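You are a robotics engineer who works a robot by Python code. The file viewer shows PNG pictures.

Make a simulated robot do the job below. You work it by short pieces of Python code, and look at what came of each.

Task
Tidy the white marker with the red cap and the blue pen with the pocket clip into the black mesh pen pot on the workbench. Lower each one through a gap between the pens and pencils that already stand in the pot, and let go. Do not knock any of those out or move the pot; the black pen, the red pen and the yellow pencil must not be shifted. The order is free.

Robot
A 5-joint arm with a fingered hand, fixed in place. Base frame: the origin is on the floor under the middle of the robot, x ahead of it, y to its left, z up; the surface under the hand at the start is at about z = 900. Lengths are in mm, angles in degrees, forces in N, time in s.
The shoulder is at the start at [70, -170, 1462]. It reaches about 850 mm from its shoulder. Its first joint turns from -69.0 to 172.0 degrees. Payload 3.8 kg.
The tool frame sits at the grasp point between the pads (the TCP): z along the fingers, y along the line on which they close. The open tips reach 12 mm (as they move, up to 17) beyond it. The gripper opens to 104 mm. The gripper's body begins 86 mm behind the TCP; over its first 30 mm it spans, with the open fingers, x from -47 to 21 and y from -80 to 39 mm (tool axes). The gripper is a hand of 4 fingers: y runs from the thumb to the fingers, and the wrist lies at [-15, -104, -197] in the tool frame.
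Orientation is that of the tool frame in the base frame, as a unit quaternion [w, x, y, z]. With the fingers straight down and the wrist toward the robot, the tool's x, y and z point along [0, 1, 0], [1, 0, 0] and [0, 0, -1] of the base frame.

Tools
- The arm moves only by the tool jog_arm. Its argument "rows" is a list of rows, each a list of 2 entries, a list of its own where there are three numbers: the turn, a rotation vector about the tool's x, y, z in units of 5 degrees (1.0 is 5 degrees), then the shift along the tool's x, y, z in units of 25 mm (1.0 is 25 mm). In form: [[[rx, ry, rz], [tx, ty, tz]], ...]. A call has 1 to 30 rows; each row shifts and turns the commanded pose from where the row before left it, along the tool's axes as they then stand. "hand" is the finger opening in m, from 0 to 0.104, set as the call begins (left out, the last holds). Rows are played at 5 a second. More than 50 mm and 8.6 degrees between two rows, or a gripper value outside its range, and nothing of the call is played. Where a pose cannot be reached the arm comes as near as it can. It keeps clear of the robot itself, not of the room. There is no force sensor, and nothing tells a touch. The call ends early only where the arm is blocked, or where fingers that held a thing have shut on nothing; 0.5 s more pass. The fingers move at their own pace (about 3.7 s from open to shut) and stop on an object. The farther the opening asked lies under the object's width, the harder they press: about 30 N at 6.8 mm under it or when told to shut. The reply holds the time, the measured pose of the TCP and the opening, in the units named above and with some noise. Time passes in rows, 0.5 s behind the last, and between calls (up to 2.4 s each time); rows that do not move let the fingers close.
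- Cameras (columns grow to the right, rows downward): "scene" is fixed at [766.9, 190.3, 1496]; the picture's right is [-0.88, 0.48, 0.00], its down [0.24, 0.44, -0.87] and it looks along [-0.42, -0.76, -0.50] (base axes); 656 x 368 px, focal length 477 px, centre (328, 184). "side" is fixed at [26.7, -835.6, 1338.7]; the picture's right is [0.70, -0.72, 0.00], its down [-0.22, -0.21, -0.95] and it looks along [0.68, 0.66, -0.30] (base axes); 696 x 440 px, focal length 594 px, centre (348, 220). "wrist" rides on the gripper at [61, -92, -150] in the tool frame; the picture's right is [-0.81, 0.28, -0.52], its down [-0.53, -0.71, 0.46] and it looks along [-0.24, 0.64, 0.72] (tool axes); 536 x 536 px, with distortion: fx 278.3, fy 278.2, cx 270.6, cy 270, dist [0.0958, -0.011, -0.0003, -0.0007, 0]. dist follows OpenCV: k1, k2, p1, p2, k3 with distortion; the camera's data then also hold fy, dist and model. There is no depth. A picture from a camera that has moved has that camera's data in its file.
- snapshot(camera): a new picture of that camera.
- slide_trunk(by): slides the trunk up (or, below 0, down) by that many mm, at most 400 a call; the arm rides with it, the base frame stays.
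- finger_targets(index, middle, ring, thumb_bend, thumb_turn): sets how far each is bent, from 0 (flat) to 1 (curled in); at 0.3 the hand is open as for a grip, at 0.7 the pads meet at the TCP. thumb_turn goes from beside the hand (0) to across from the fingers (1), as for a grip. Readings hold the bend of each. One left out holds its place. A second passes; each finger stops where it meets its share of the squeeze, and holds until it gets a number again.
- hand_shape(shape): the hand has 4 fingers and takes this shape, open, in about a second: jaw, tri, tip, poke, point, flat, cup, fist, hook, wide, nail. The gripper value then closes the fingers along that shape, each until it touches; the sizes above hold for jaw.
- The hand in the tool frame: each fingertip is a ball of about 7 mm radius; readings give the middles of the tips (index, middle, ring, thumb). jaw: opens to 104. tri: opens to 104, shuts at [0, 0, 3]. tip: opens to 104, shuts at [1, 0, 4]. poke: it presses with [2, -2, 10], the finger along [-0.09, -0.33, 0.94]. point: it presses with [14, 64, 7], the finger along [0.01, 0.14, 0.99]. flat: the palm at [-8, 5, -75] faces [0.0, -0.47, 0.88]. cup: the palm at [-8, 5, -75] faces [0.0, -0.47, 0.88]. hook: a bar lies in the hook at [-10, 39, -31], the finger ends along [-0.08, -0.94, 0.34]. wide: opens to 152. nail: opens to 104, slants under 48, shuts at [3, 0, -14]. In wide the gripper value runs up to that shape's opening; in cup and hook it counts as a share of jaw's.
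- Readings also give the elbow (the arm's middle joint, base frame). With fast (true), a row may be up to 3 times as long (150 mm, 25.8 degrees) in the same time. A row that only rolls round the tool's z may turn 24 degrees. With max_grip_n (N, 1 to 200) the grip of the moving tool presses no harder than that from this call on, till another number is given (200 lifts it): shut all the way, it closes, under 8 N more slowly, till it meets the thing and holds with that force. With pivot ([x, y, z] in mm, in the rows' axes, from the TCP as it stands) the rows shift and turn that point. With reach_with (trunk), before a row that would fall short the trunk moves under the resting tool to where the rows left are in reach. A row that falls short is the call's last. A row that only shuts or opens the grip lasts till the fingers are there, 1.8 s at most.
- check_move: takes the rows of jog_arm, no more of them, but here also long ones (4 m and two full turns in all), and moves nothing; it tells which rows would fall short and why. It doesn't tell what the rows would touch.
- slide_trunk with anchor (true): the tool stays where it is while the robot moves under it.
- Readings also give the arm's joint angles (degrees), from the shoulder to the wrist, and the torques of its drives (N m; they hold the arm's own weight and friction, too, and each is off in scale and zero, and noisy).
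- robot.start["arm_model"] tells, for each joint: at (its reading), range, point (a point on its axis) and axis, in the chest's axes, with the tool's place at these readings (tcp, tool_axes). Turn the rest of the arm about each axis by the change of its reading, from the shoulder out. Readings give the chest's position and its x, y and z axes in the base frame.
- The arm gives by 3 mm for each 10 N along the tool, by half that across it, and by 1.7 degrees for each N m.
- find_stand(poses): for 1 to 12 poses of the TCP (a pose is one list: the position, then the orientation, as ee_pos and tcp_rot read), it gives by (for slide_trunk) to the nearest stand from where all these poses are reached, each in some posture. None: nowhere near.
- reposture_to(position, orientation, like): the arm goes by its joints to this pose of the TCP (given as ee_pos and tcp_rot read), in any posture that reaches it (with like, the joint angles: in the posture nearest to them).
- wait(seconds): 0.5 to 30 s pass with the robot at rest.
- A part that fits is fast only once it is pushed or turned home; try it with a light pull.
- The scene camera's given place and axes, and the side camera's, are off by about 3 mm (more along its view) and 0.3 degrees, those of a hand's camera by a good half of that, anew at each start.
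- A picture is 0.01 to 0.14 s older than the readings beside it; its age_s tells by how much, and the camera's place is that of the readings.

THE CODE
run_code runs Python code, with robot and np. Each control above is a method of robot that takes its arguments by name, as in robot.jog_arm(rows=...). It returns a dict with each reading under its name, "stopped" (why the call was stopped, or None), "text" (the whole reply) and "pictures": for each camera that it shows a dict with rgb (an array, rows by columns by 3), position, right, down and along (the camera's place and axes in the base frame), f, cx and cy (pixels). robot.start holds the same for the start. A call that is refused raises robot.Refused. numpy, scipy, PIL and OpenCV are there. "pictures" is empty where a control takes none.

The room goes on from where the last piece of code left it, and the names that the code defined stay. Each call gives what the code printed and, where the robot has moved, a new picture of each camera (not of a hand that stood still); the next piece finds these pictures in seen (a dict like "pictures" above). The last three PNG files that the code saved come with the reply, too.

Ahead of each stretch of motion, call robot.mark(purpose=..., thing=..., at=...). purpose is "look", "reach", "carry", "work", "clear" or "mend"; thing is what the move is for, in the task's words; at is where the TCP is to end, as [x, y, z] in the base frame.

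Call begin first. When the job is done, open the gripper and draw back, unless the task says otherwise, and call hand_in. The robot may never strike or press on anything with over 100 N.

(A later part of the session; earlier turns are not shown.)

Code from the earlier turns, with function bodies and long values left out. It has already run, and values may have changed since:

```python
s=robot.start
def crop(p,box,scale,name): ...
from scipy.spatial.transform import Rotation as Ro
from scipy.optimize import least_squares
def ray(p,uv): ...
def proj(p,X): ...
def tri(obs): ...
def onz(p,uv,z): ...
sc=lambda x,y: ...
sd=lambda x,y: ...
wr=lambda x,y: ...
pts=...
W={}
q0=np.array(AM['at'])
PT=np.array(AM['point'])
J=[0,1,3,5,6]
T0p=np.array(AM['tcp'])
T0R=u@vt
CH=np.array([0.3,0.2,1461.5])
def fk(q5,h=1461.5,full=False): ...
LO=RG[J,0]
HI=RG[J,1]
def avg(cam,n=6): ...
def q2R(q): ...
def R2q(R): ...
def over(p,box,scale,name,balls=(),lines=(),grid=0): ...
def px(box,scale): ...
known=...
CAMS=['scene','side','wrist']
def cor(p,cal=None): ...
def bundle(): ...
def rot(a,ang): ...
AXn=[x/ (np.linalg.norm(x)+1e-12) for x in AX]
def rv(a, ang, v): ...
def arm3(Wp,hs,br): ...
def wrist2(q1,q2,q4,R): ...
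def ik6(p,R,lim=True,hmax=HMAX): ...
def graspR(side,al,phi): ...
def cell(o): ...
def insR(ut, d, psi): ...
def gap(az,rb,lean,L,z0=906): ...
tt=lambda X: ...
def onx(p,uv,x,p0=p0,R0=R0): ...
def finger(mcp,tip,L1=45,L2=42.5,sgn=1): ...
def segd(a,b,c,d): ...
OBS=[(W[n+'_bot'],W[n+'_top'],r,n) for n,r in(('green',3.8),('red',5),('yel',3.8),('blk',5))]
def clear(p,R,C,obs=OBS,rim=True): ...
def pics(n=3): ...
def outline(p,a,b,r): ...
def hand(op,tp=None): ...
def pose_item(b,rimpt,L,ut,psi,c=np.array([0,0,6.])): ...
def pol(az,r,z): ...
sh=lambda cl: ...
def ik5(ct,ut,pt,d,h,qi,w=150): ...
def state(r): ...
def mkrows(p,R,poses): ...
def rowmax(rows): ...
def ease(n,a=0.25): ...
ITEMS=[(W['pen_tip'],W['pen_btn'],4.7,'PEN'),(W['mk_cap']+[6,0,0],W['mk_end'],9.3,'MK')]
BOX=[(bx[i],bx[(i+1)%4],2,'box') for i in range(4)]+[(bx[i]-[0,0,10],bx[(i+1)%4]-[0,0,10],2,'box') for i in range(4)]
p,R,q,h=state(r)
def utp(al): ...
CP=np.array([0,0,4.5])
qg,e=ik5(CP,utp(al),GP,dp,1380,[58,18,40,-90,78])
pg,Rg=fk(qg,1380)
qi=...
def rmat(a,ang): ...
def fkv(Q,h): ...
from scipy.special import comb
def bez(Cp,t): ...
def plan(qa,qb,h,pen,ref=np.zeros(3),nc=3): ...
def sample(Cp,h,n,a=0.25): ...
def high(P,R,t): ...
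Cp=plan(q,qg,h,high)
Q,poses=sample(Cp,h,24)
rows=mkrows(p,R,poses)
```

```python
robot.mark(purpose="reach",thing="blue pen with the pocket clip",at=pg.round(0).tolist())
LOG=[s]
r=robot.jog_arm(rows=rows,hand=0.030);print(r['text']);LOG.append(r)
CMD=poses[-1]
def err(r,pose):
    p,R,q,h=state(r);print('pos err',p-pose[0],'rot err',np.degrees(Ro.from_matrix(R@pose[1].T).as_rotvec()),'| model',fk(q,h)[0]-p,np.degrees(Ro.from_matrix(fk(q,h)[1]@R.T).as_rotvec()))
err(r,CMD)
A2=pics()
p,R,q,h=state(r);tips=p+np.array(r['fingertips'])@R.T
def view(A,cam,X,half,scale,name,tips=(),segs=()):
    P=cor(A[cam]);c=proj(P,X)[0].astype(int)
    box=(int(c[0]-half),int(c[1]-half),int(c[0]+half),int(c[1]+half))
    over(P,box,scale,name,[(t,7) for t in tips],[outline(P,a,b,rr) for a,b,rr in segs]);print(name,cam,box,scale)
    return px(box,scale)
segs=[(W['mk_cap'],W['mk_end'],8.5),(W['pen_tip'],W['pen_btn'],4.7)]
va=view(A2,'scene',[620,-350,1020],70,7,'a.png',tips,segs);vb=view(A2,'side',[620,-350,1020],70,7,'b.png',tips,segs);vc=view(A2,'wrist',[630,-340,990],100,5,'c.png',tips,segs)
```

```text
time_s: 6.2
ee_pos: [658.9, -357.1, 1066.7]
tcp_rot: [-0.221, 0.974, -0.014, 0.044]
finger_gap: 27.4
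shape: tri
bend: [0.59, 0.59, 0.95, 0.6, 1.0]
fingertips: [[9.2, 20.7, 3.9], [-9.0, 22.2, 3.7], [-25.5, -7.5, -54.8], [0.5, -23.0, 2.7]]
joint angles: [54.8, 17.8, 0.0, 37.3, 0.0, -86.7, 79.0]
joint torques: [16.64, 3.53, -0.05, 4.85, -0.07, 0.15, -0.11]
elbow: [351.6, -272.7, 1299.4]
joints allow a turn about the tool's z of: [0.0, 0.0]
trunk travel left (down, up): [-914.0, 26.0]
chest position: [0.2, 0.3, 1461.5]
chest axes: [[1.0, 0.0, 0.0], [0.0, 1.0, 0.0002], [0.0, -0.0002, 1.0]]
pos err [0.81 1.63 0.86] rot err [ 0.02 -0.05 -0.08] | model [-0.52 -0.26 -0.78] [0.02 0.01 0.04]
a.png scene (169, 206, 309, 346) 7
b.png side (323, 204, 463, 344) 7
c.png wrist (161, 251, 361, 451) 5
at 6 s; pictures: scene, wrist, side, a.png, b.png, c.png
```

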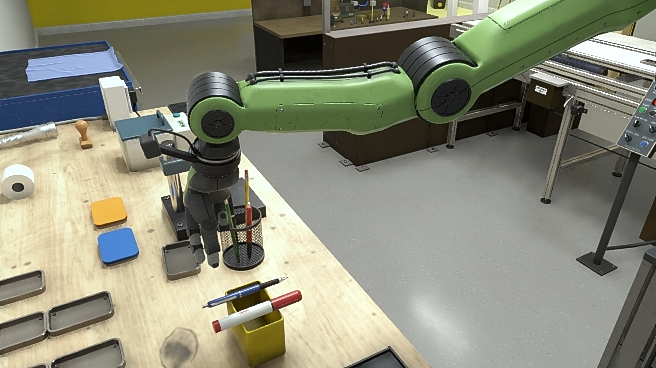

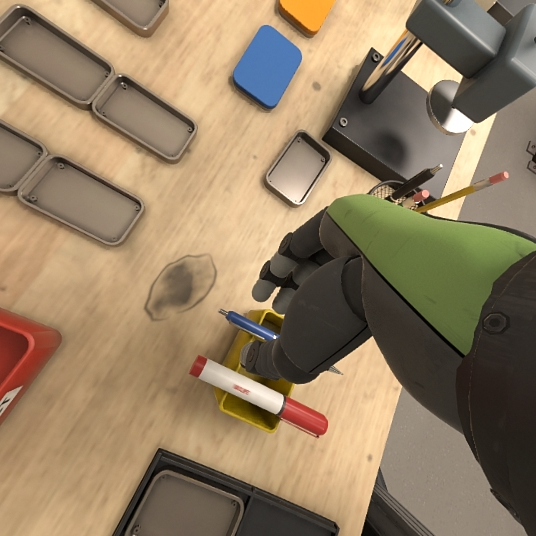

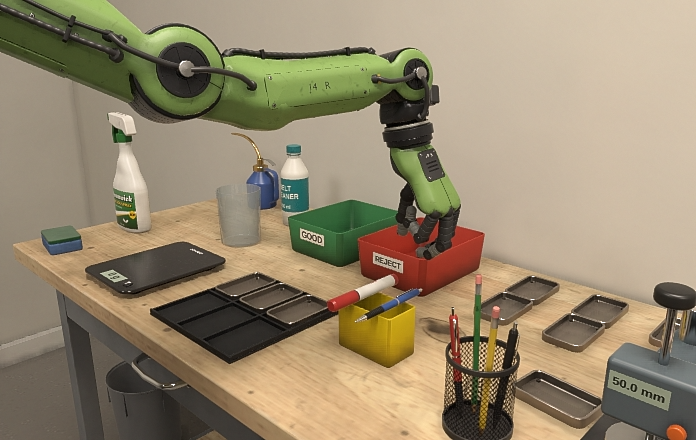

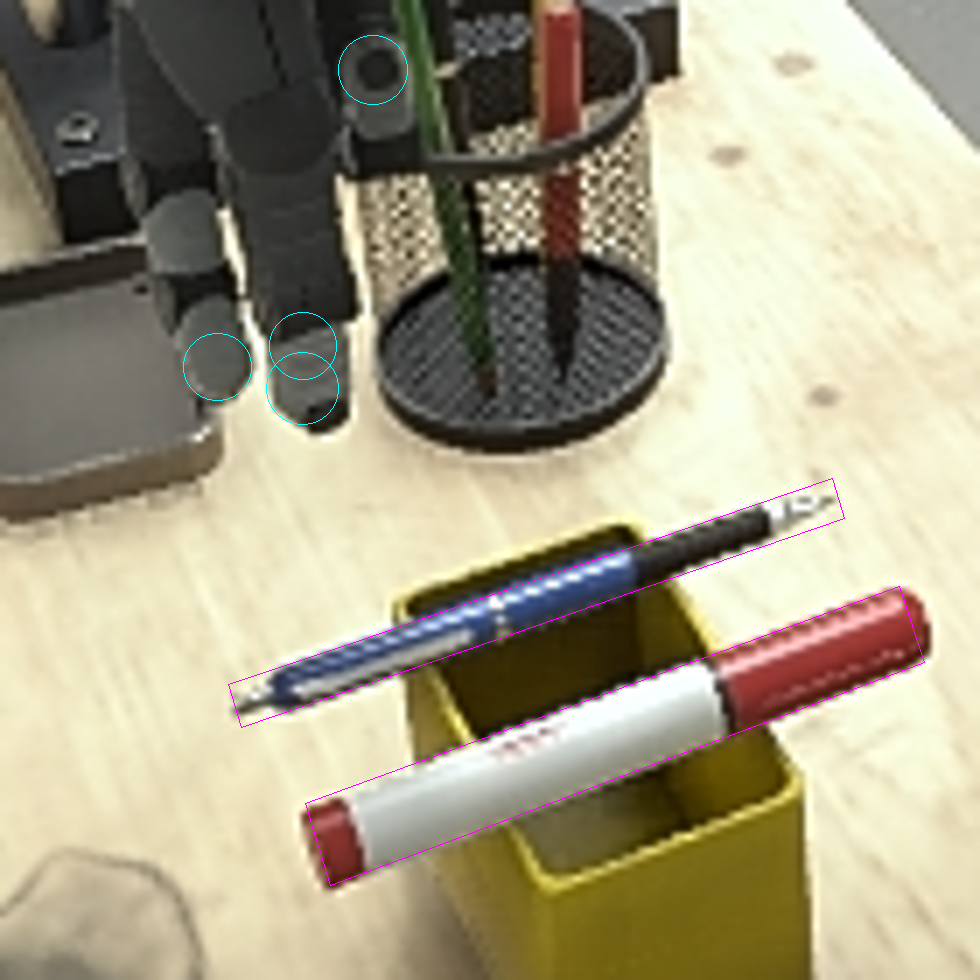

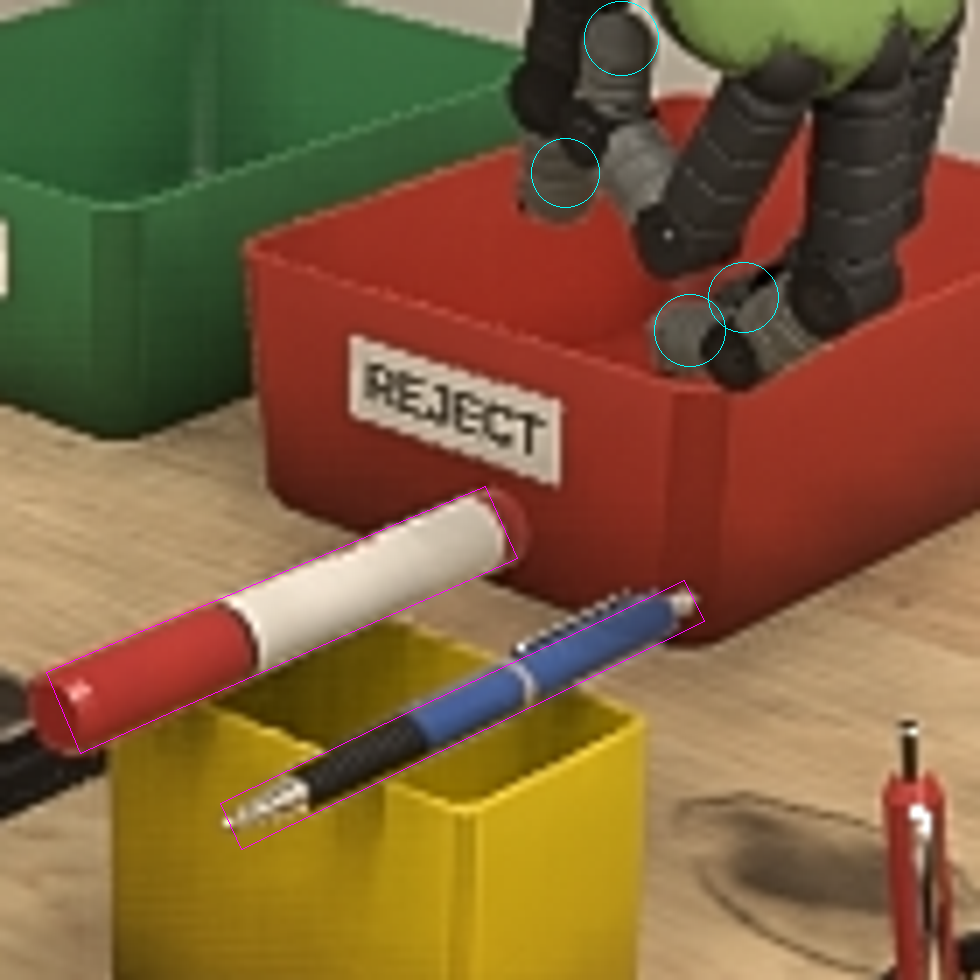

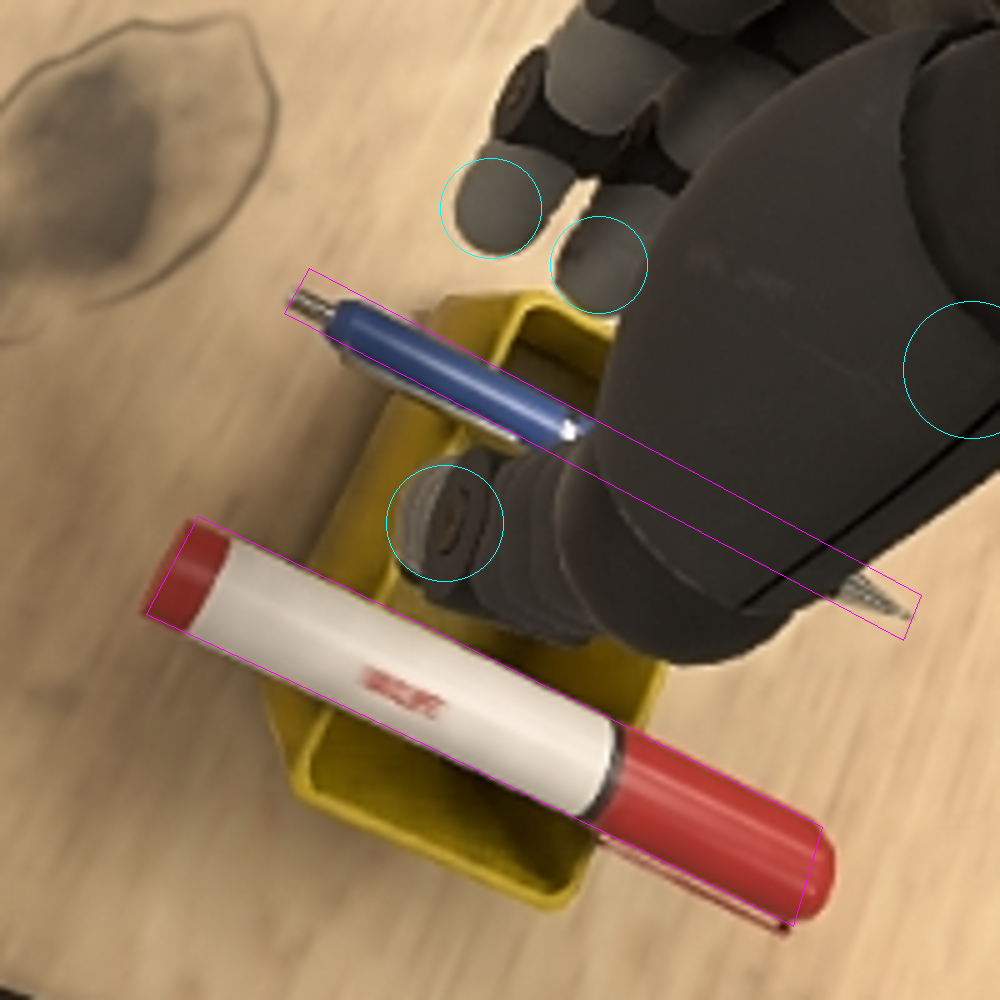

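```python
D=cor(A2['side'])
for n,uv,x in(('mPIP',(822,297),-19),('mDIP',(728,355),-18),('rPIP',(668,240),-40),('rDIP',(583,130),-36)): print(n,onx(D,vb(*uv),x,p,R))
pts['pen_btn'].append((A2['wrist'],vc(294,294)));pts['pen_tip'].append((A2['wrist'],vc(914,618)))
pts['mk_end'].append((A2['wrist'],vc(168,566)));pts['pen_ring'].append((A2['wrist'],vc(568,431)))
known+=[(A2['wrist'],vc(500,208),tips[0]),(A2['wrist'],vc(603,266),tips[1]),(A2['scene'],va(215,367),tips[0]),(A2['scene'],va(308,388),tips[3]),(A2['side'],vb(686,340),tips[1]),(A2['side'],vb(558,180),tips[3]),(A2['side'],vb(616,42),tips[2])]
POT=bundle()
for k in('pen_tip','pen_btn','pen_ring','pen_grip','mk_end','mk_cap','box_c2','green_top','yel_top','red_top','blk_top'): print(k,W[k],np.array([proj(cor(P),W[k])[0]-uv for P,uv in pts[k]]).ravel())
OBS=[(W[n+'_bot'],W[n+'_top'],rr,n) for n,rr in(('green',3.8),('red',4.8),('yel',3.8),('blk',4.8))]
vc=view(A2,'wrist',[555,-534,1035],80,7,'c.png',(),[o[:3] for o in OBS])
print(p+R@[0,0,2.5])
```

```text
mPIP [-19.    49.71 -33.44]
mDIP [-18.    36.46  -6.16]
rPIP [-40.    26.53 -37.2 ]
rDIP [-36.    -1.56 -40.39]
{'scene': array([-1.13,  1.59, -1.02, -0.2 ,  0.13,  0.03]), 'side': array([ 2.12, -0.21, -0.15,  0.09,  0.04,  0.28]), 'wrist': array([ 0.16,  1.69,  1.09,  0.05,  0.16, -0.02])} rim [ 555.71 -533.67  997.22   39.22] rms 0.7235580733863978
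pen_tip [ 539.21 -355.87  979.87] [ 0.55 -0.13  1.21  0.1  -0.06 -0.07 -0.06  0.15]
pen_btn [ 679.95 -356.57  980.31] [ 0.27  0.3  -0.15  0.06  0.09 -0.44  0.17 -0.27]
pen_ring [ 621.73 -356.54  981.87] [-0.53 -0.46 -0.86  0.01  0.18  0.4  -0.29  0.16]
pen_grip [ 590.55 -356.56  981.17] [-1.11 -0.24 -0.65  0.19 -0.01  0.01]
mk_end [ 677.14 -306.53  984.42] [-1.28  0.23 -1.81 -0.37  0.09  0.28  0.19 -0.01]
mk_cap [ 544.6  -305.71  984.67] [-1.36  0.15  1.39 -0.26 -0.53  0.38]
box_c2 [ 637.58 -376.77  974.67] [ 0.41  0.09  0.05  0.05  0.19 -0.17]
green_top [ 588.37 -503.96 1074.08] [ 0.34  0.72  0.07 -0.23  0.19  0.05]
yel_top [ 525.62 -563.63 1074.25] [-0.13 -0.2  -0.03  0.07 -0.05 -0.01]
red_top [ 547.96 -497.43 1044.66] [-0.06  0.69 -0.19 -0.21  0.27  0.17]
blk_top [ 563.06 -567.08 1044.78] [ 0.27  0.21  0.15 -0.11]
c.png wrist (349, 122, 509, 282) 7
[ 659.13 -356.03 1064.45]
at 6 s; pictures: c.png
```

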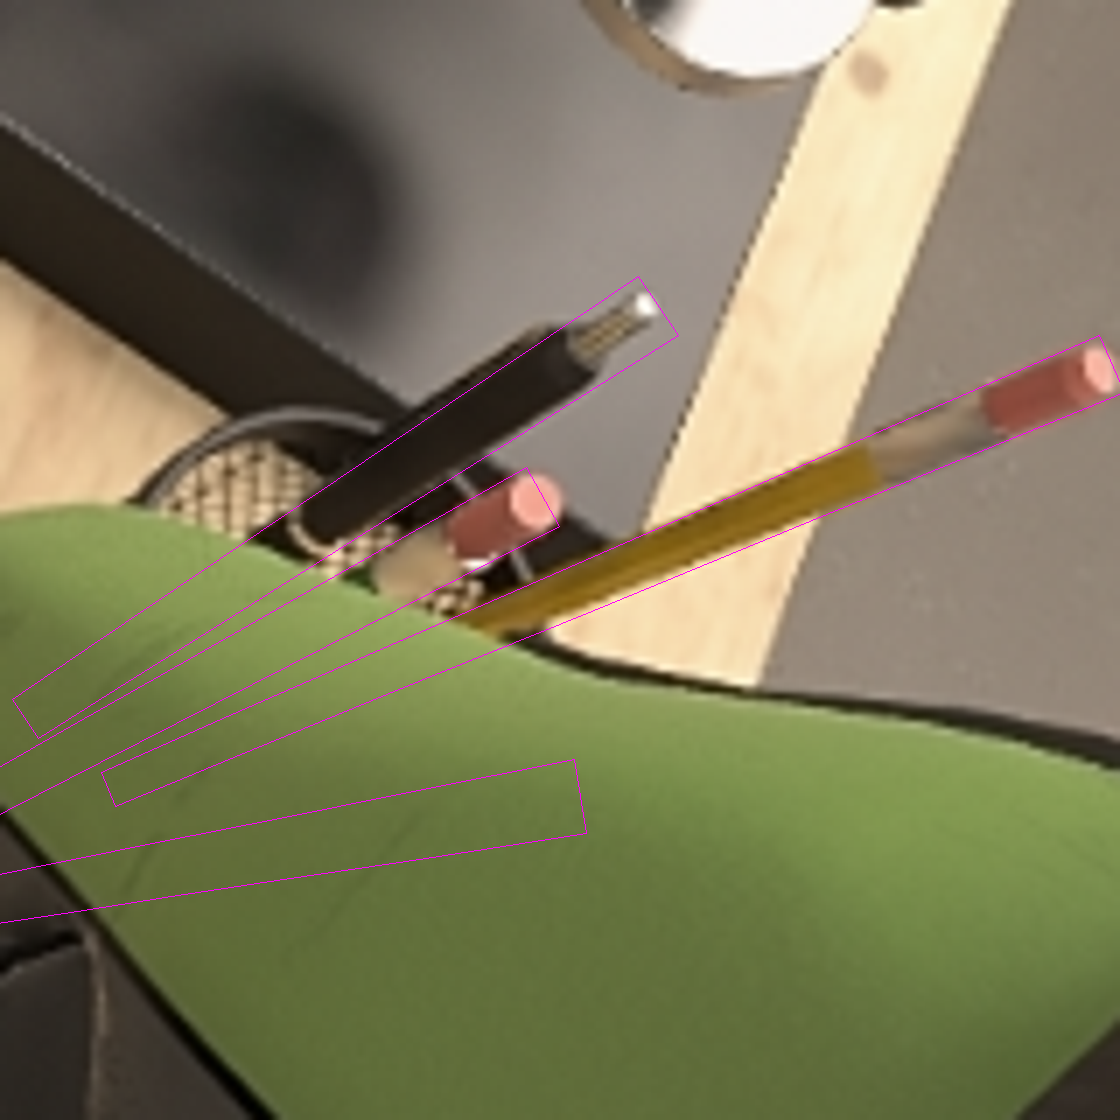

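```python
pts['green_top'].append((A2['wrist'],vc(536,503)));pts['yel_top'].append((A2['wrist'],vc(1099,369)));pts['blk_top'].append((A2['wrist'],vc(647,305)))
POT=bundle();OBS=[(W[n+'_bot'],W[n+'_top'],rr,n) for n,rr in(('green',3.8),('red',4.8),('yel',3.8),('blk',4.8))]
r=robot.slide_trunk(by=-84);print(r['text']);LOG.append(r)
A3=pics()
p,R,q,h=state(r);tips=p+np.array(r['fingertips'])@R.T
segs=[(W['mk_cap'],W['mk_end'],8.5),(W['pen_tip'],W['pen_btn'],4.7)]
print('pen in tool',R.T@(W['pen_tip']-p),R.T@(W['pen_btn']-p))
va=view(A3,'scene',p,45,10,'a.png',tips,segs);vb=view(A3,'side',p,45,10,'b.png',tips,segs);vc=view(A3,'wrist',p,65,7,'c.png',tips,segs)
```

```text
{'scene': array([-1.01,  1.37, -0.84, -0.22,  0.11,  0.02]), 'side': array([ 2.16,  0.18, -0.7 ,  0.13,  0.04,  0.29]), 'wrist': array([-0.15,  1.56,  0.52,  0.05,  0.24, -0.02])} rim [ 555.81 -533.73  997.07   39.26] rms 0.7234529211272975
time_s: 7.7
ee_pos: [658.3, -357.7, 983.4]
tcp_rot: [-0.221, 0.974, -0.014, 0.044]
finger_gap: 27.4
shape: tri
bend: [0.59, 0.59, 0.95, 0.6, 1.0]
fingertips: [[9.2, 20.7, 3.9], [-9.0, 22.2, 3.7], [-25.5, -7.5, -54.8], [0.5, -23.0, 2.7]]
joint angles: [54.7, 17.8, 0.0, 37.7, 0.0, -86.9, 79.0]
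joint torques: [17.03, 3.24, -0.02, 4.41, -0.07, 0.33, -0.08]
elbow: [350.8, -272.3, 1215.0]
trunk travel left (down, up): [-830.0, 110.0]
chest position: [-0.1, 0.2, 1377.9]
chest axes: [[1.0, 0.0, 0.0002], [0.0, 1.0, 0.0], [-0.0002, 0.0, 1.0]]
pen in tool [-119.02    0.71   -7.1 ] [21.34  0.13  5.21]
a.png scene (171, 255, 261, 345) 10
b.png side (368, 247, 458, 337) 10
c.png wrist (201, 258, 331, 388) 7
at 8 s; pictures: scene, wrist, side, a.png, b.png, c.png
```

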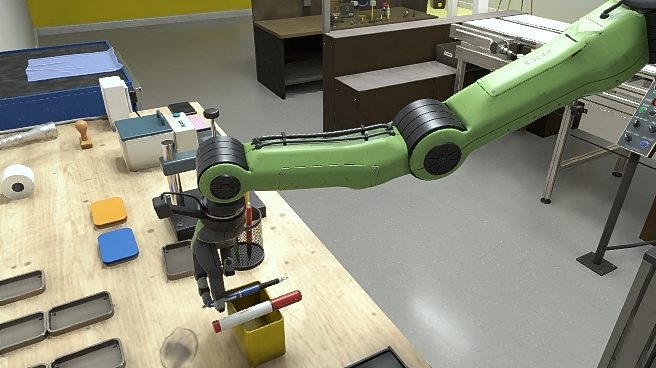

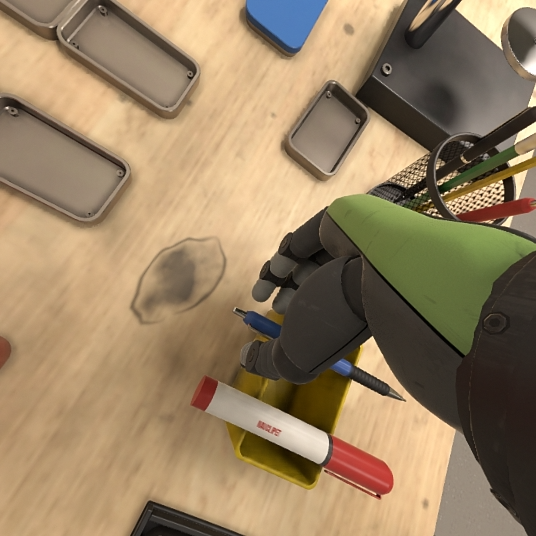

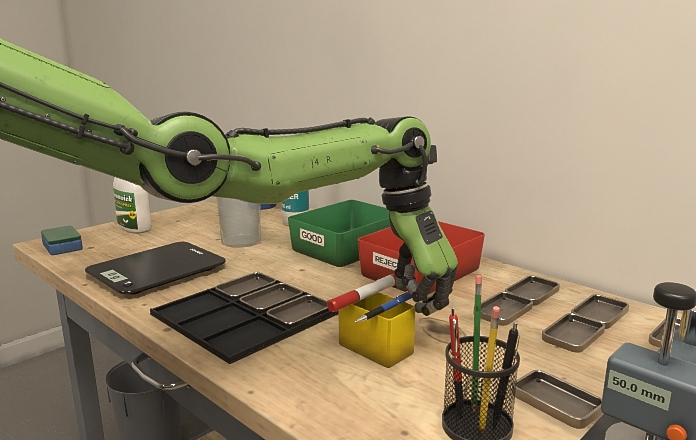

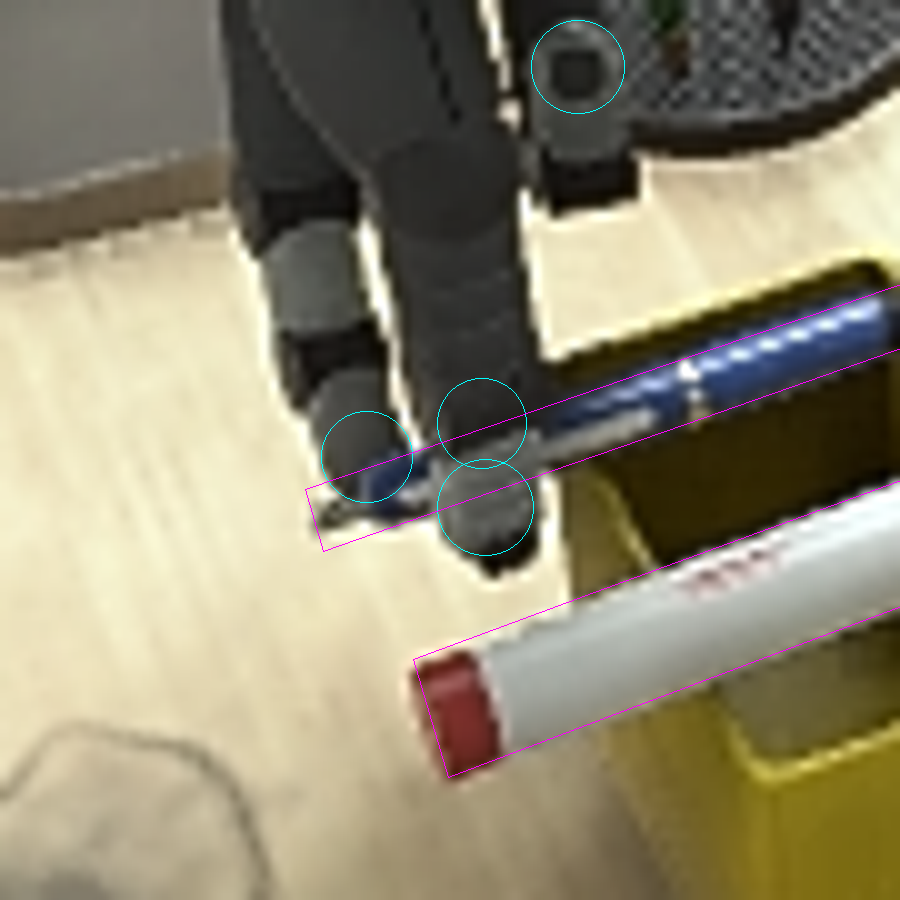

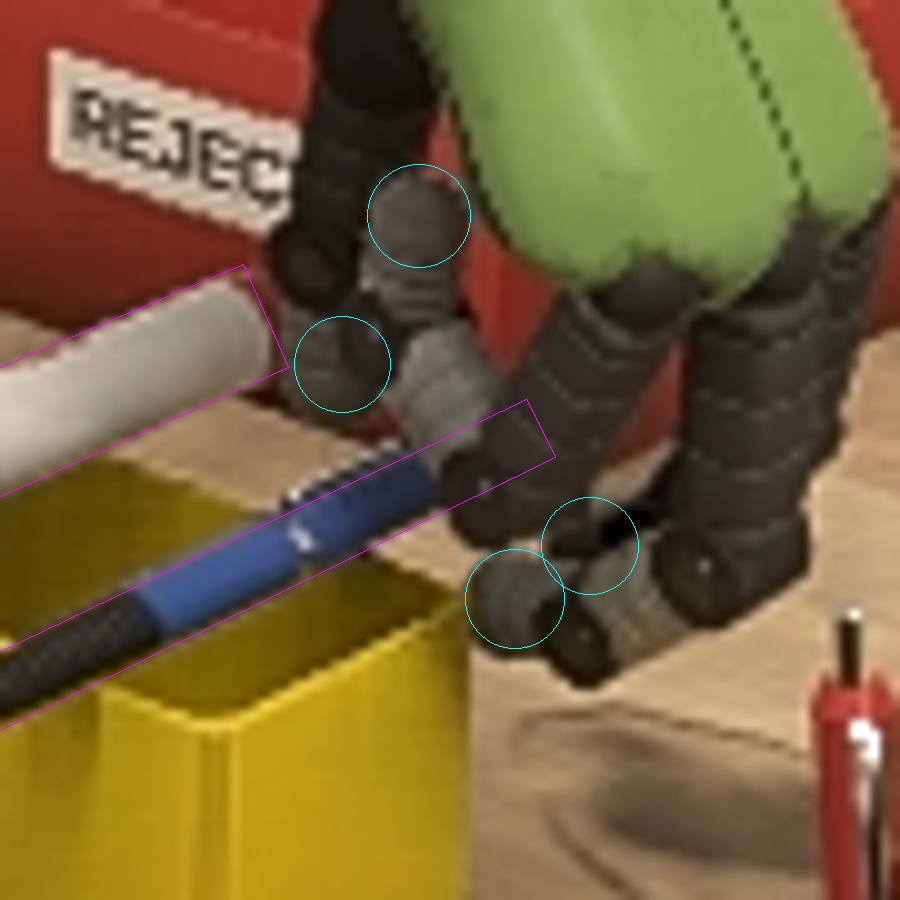

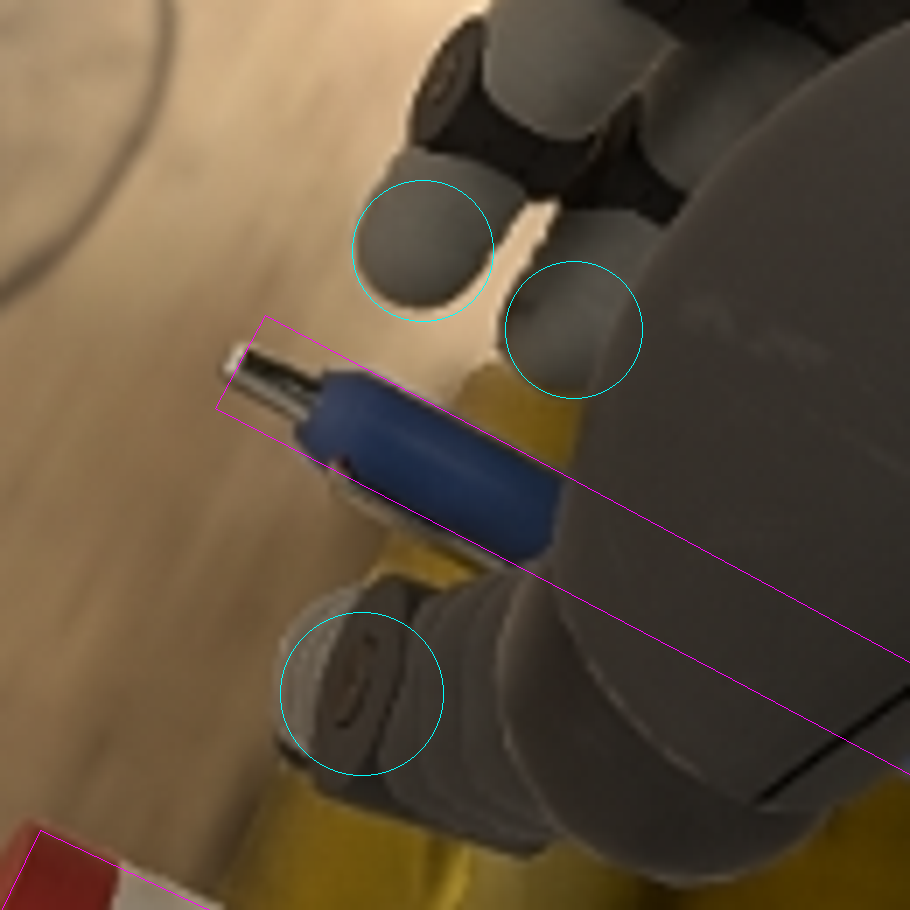

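```python
Z=[[0,0,0],[0,0,0]]
r=robot.jog_arm(rows=[[[0,0,0],[-1.0/25,0,1.0/25]]]+[Z]*5,hand=0.0,max_grip_n=7.5);print(r['text']);LOG.append(r)
A4=pics()
p,R,q,h=state(r);tips=p+np.array(r['fingertips'])@R.T
va=view(A4,'scene',[620,-350,985],55,8,'a.png',tips,segs);vb=view(A4,'side',[620,-350,985],60,8,'b.png',tips,segs);vc=view(A4,'wrist',[615,-356,981],105,5,'c.png',tips,segs)
```

```text
time_s: 9.4
ee_pos: [657.4, -357.6, 981.1]
tcp_rot: [-0.221, 0.974, -0.014, 0.044]
finger_gap: 4.5
shape: tri
bend: [0.7, 0.71, 0.96, 0.67, 1.0]
fingertips: [[8.2, 7.1, 2.9], [-9.1, 4.4, 3.1], [-25.2, -7.2, -56.3], [-0.1, -6.8, 2.0]]
joint angles: [54.4, 17.7, 0.0, 37.9, 0.0, -87.0, 79.1]
joint torques: [17.11, 3.34, -0.02, 4.77, -0.08, 0.23, -0.09]
elbow: [349.2, -274.7, 1214.2]
joints allow a turn about the tool's z of: [0.0, 0.0]
trunk travel left (down, up): [-830.0, 110.0]
chest position: [0.2, 0.0, 1378.0]
chest axes: [[1.0, 0.0, -0.0001], [0.0, 1.0, 0.0002], [0.0001, -0.0002, 1.0]]
a.png scene (187, 238, 297, 348) 8
b.png side (332, 238, 452, 358) 8
c.png wrist (215, 248, 425, 458) 5
at 9 s; pictures: scene, wrist, side, a.png, b.png, c.png
```

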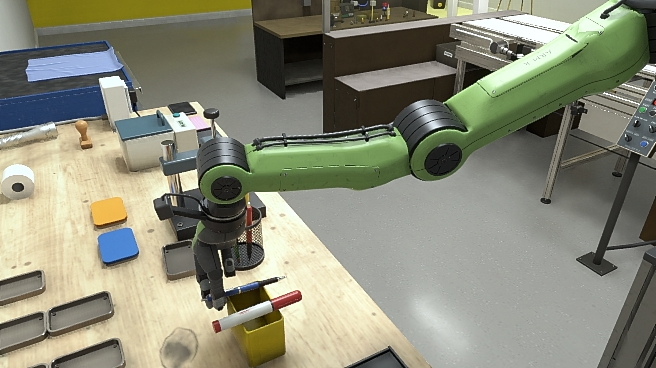

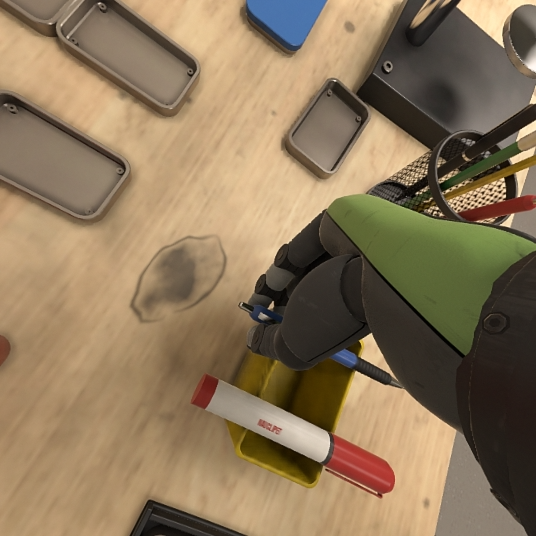

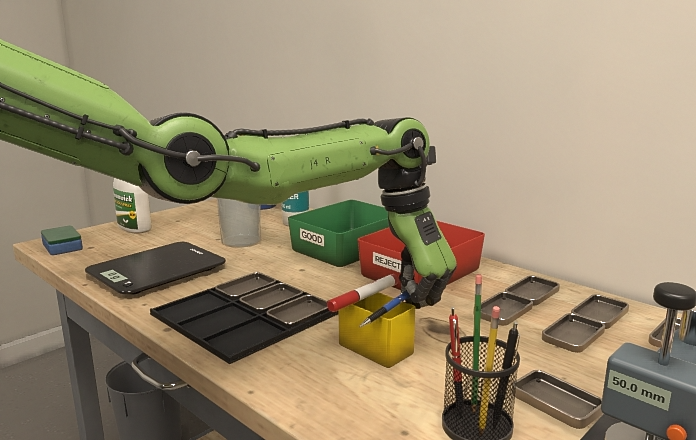

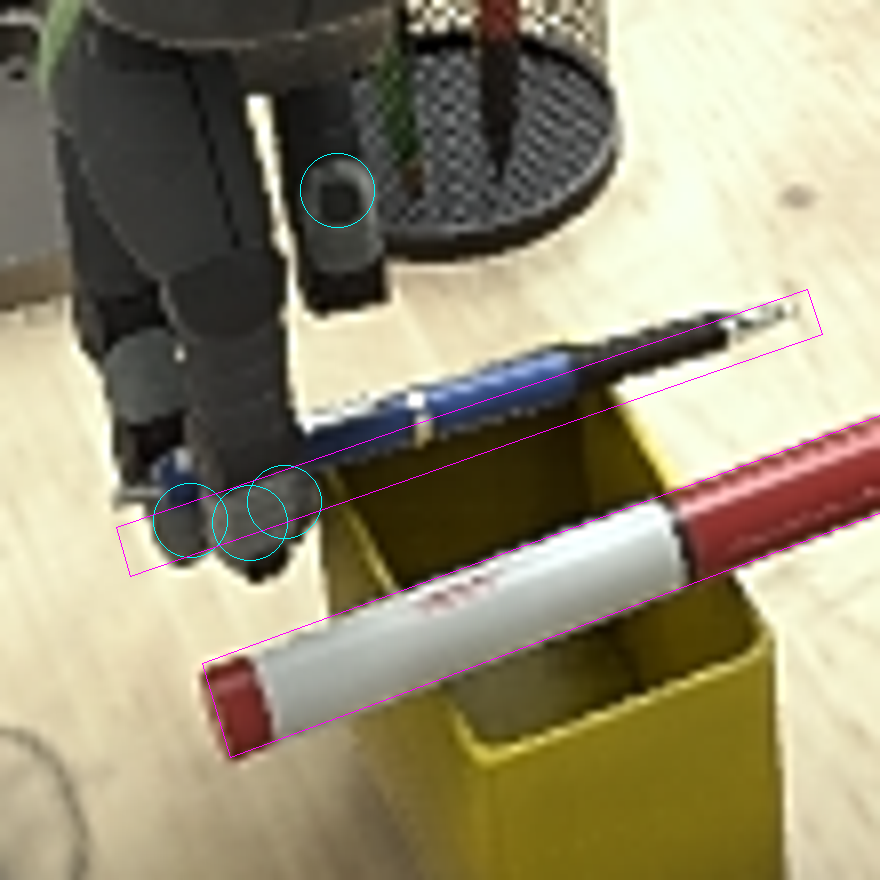

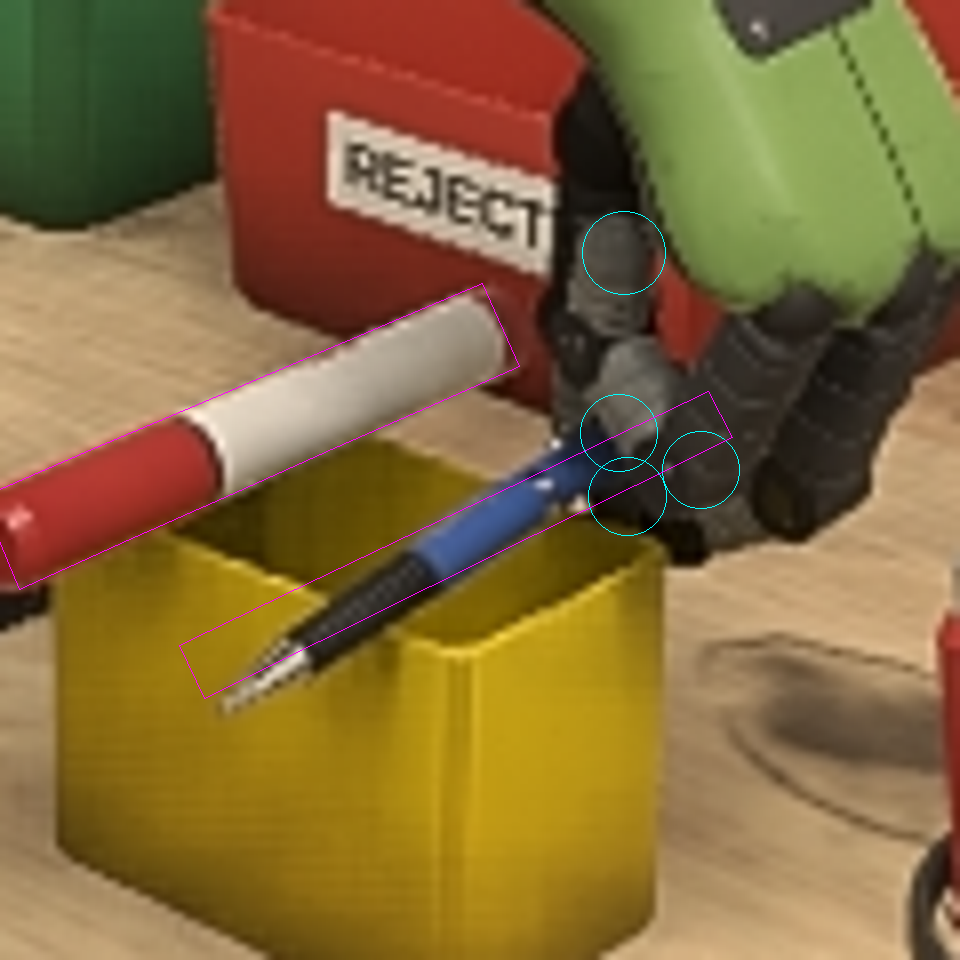

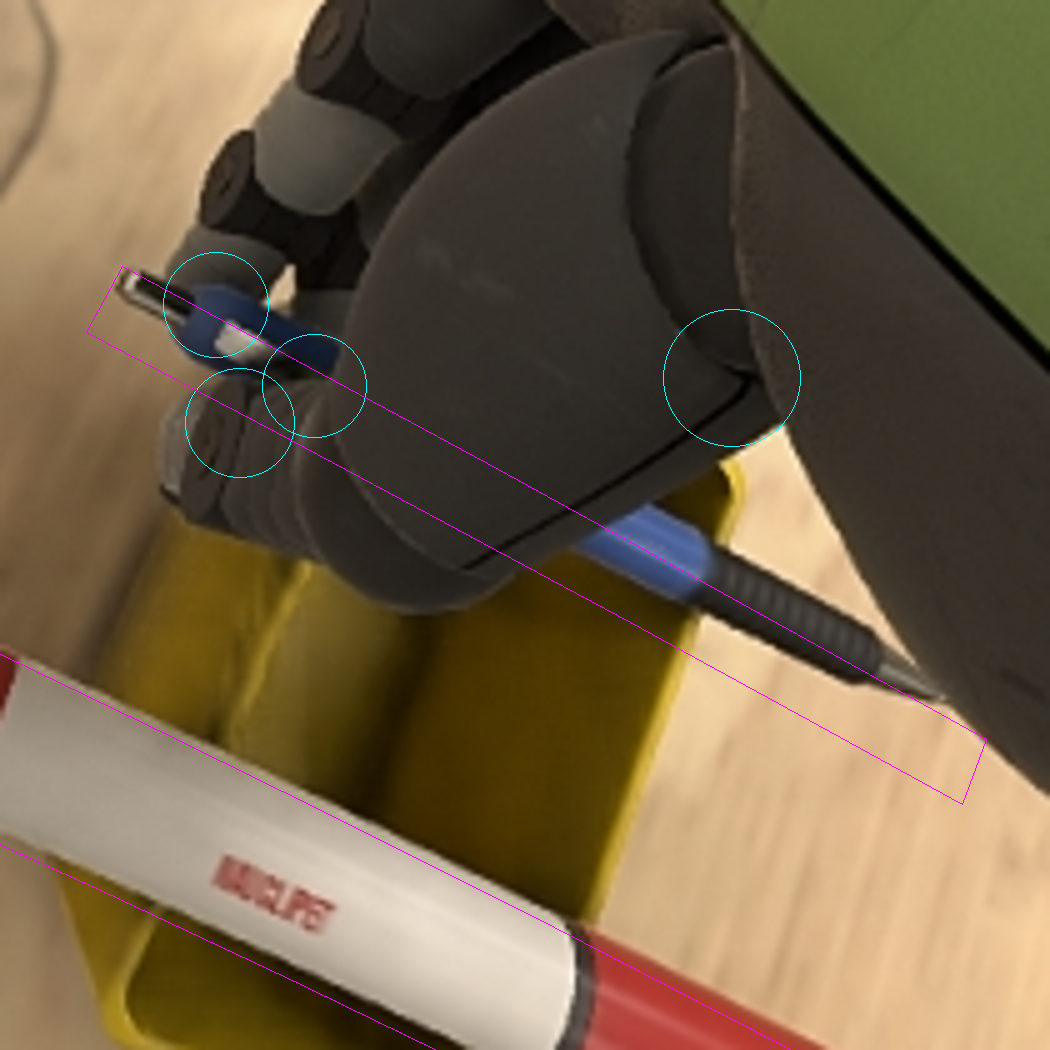

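```python
S,D,Wr=[cor(A4[c]) for c in CAMS]
tip,e=tri([(S,va(797,310)),(D,vb(222,710)),(Wr,vc(948,701))]);print(tip,e,R.T@(tip-p))
btn,e=tri([(S,va(112,499)),(Wr,vc(123,281))]);print(btn,e,R.T@(btn-p),np.linalg.norm(btn-tip))
g,e=tri([(S,va(574,372)),(D,vb(424,568)),(Wr,vc(706,573))]);print(g,e,R.T@(g-p))
segs2=[(tip,btn,4.5)]
va=view(A4,'scene',p,25,18,'a.png');vb=view(A4,'side',p,25,18,'b.png');vc=view(A4,'wrist',p,45,11,'c.png')
```

```text
[ 540.22 -362.87  974.87] [array([-0.07,  0.32]), array([0.71, 0.24]), array([1.4, 1.5])] [-116.93    8.36   -7.43]
[ 680.43 -358.43  992.14] [array([-0.22,  0.11]), array([0.53, 0.29])] [23.85 -4.2  -8.15] 141.3360071829007
[ 589.39 -361.53  982.32] [array([-0.56, -0.48]), array([-0.62,  0.4 ]), array([-0.39,  0.34])] [-67.44   3.55  -9.04]
a.png scene (191, 276, 241, 326) 18
b.png side (388, 269, 438, 319) 18
c.png wrist (222, 277, 312, 367) 11
at 9 s; pictures: a.png, b.png, c.png
```

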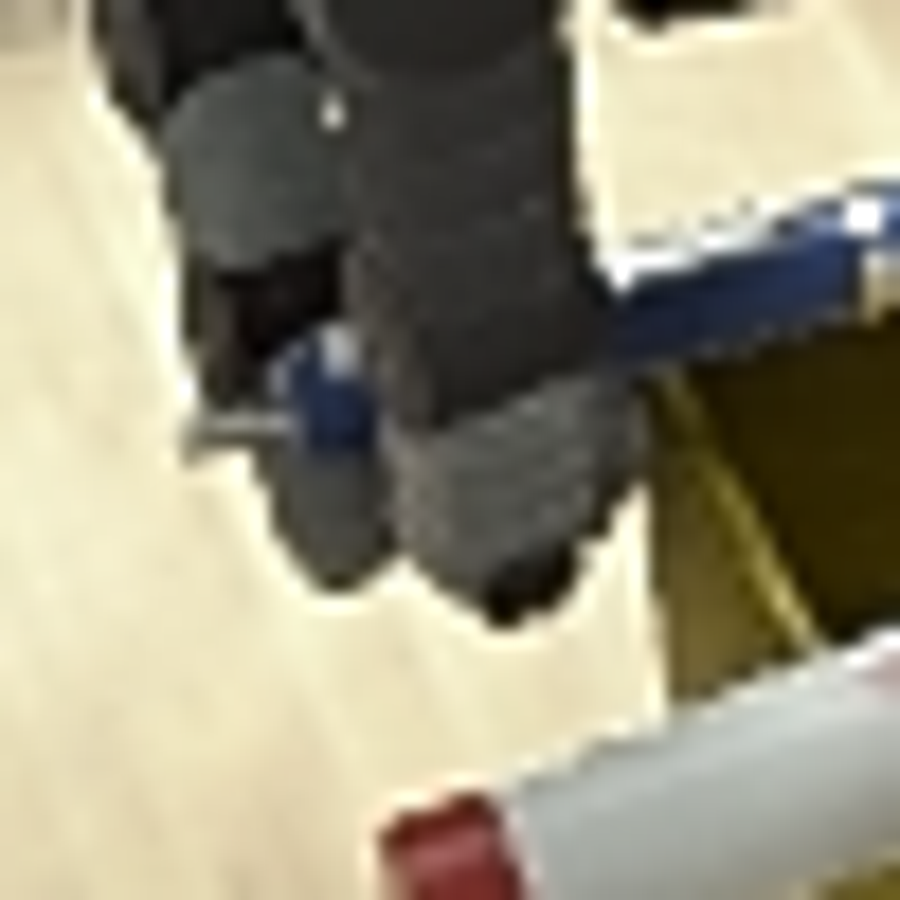

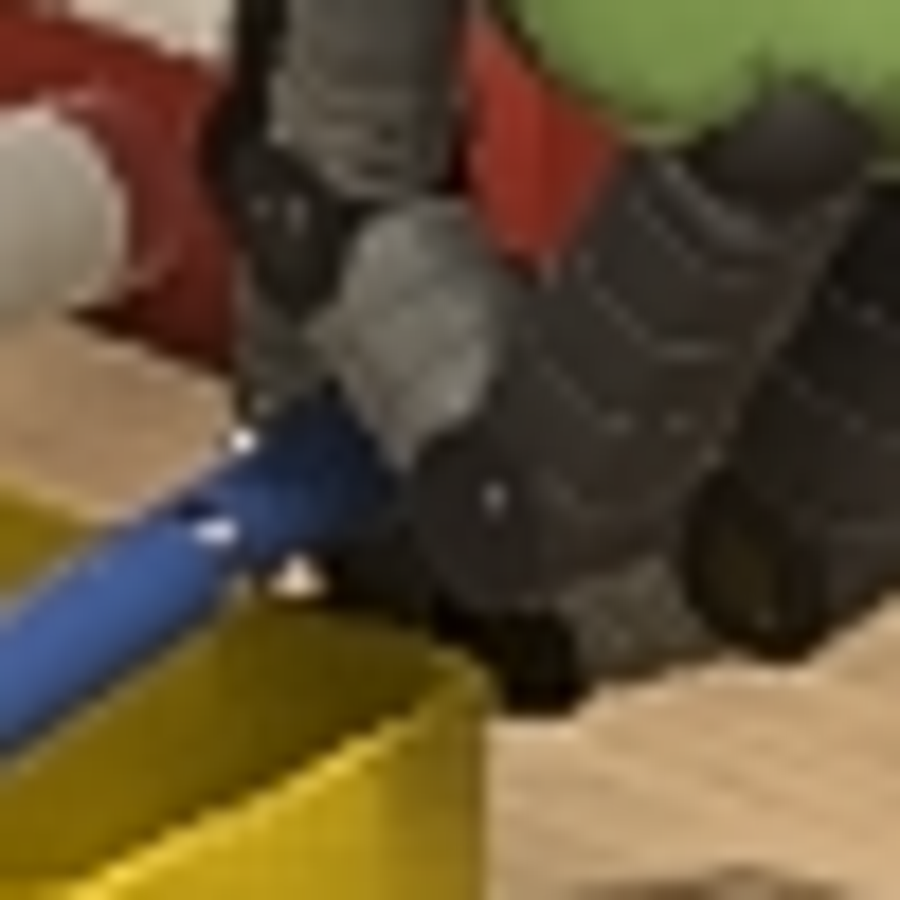

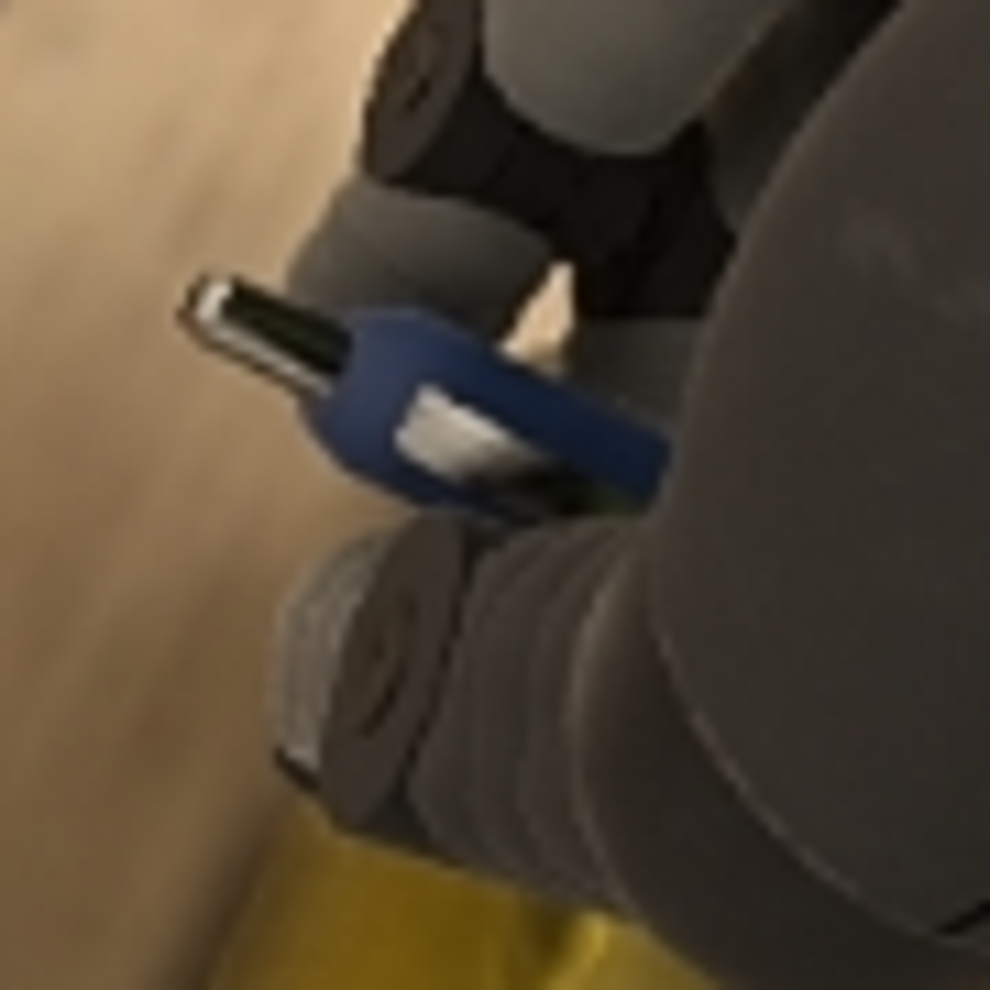

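```python
x=robot.snapshot(camera='wrist');print(x['text']);print([k for k in x])
```

```text
taken
['stopped', 'text', 'taken', 'pictures']
at 9 s; pictures: none, as the robot has not moved
```

```python
r=robot.wait(seconds=0.5);print(r['text']);LOG.append(r)
A5=pics(2)
p,R,q,h=state(r);tips=p+np.array(r['fingertips'])@R.T
va=view(A5,'scene',[620,-350,985],55,8,'a.png',(),segs2);vc=view(A5,'wrist',[615,-356,981],105,5,'c.png',(),segs2)
```

```text
time_s: 9.9
ee_pos: [657.4, -357.6, 981.2]
tcp_rot: [-0.221, 0.974, -0.014, 0.044]
finger_gap: 0.0
shape: tri
bend: [0.69, 0.71, 0.95, 0.7, 1.0]
fingertips: [[8.5, 4.6, 4.6], [-8.9, 3.8, 3.7], [-25.3, -6.3, -54.8], [0.5, -7.2, 3.9]]
joint angles: [54.5, 17.8, 0.0, 37.9, 0.0, -87.0, 79.1]
joint torques: [16.99, 3.35, -0.05, 4.56, -0.07, 0.24, -0.07]
elbow: [349.2, -274.7, 1214.2]
trunk travel left (down, up): [-830.0, 110.0]
chest position: [0.2, 0.0, 1378.0]
chest axes: [[1.0, 0.0, -0.0001], [0.0, 1.0, 0.0002], [0.0001, -0.0002, 1.0]]
a.png scene (187, 238, 297, 348) 8
c.png wrist (215, 248, 425, 458) 5
at 10 s; pictures: scene, wrist, side, a.png, c.png
```

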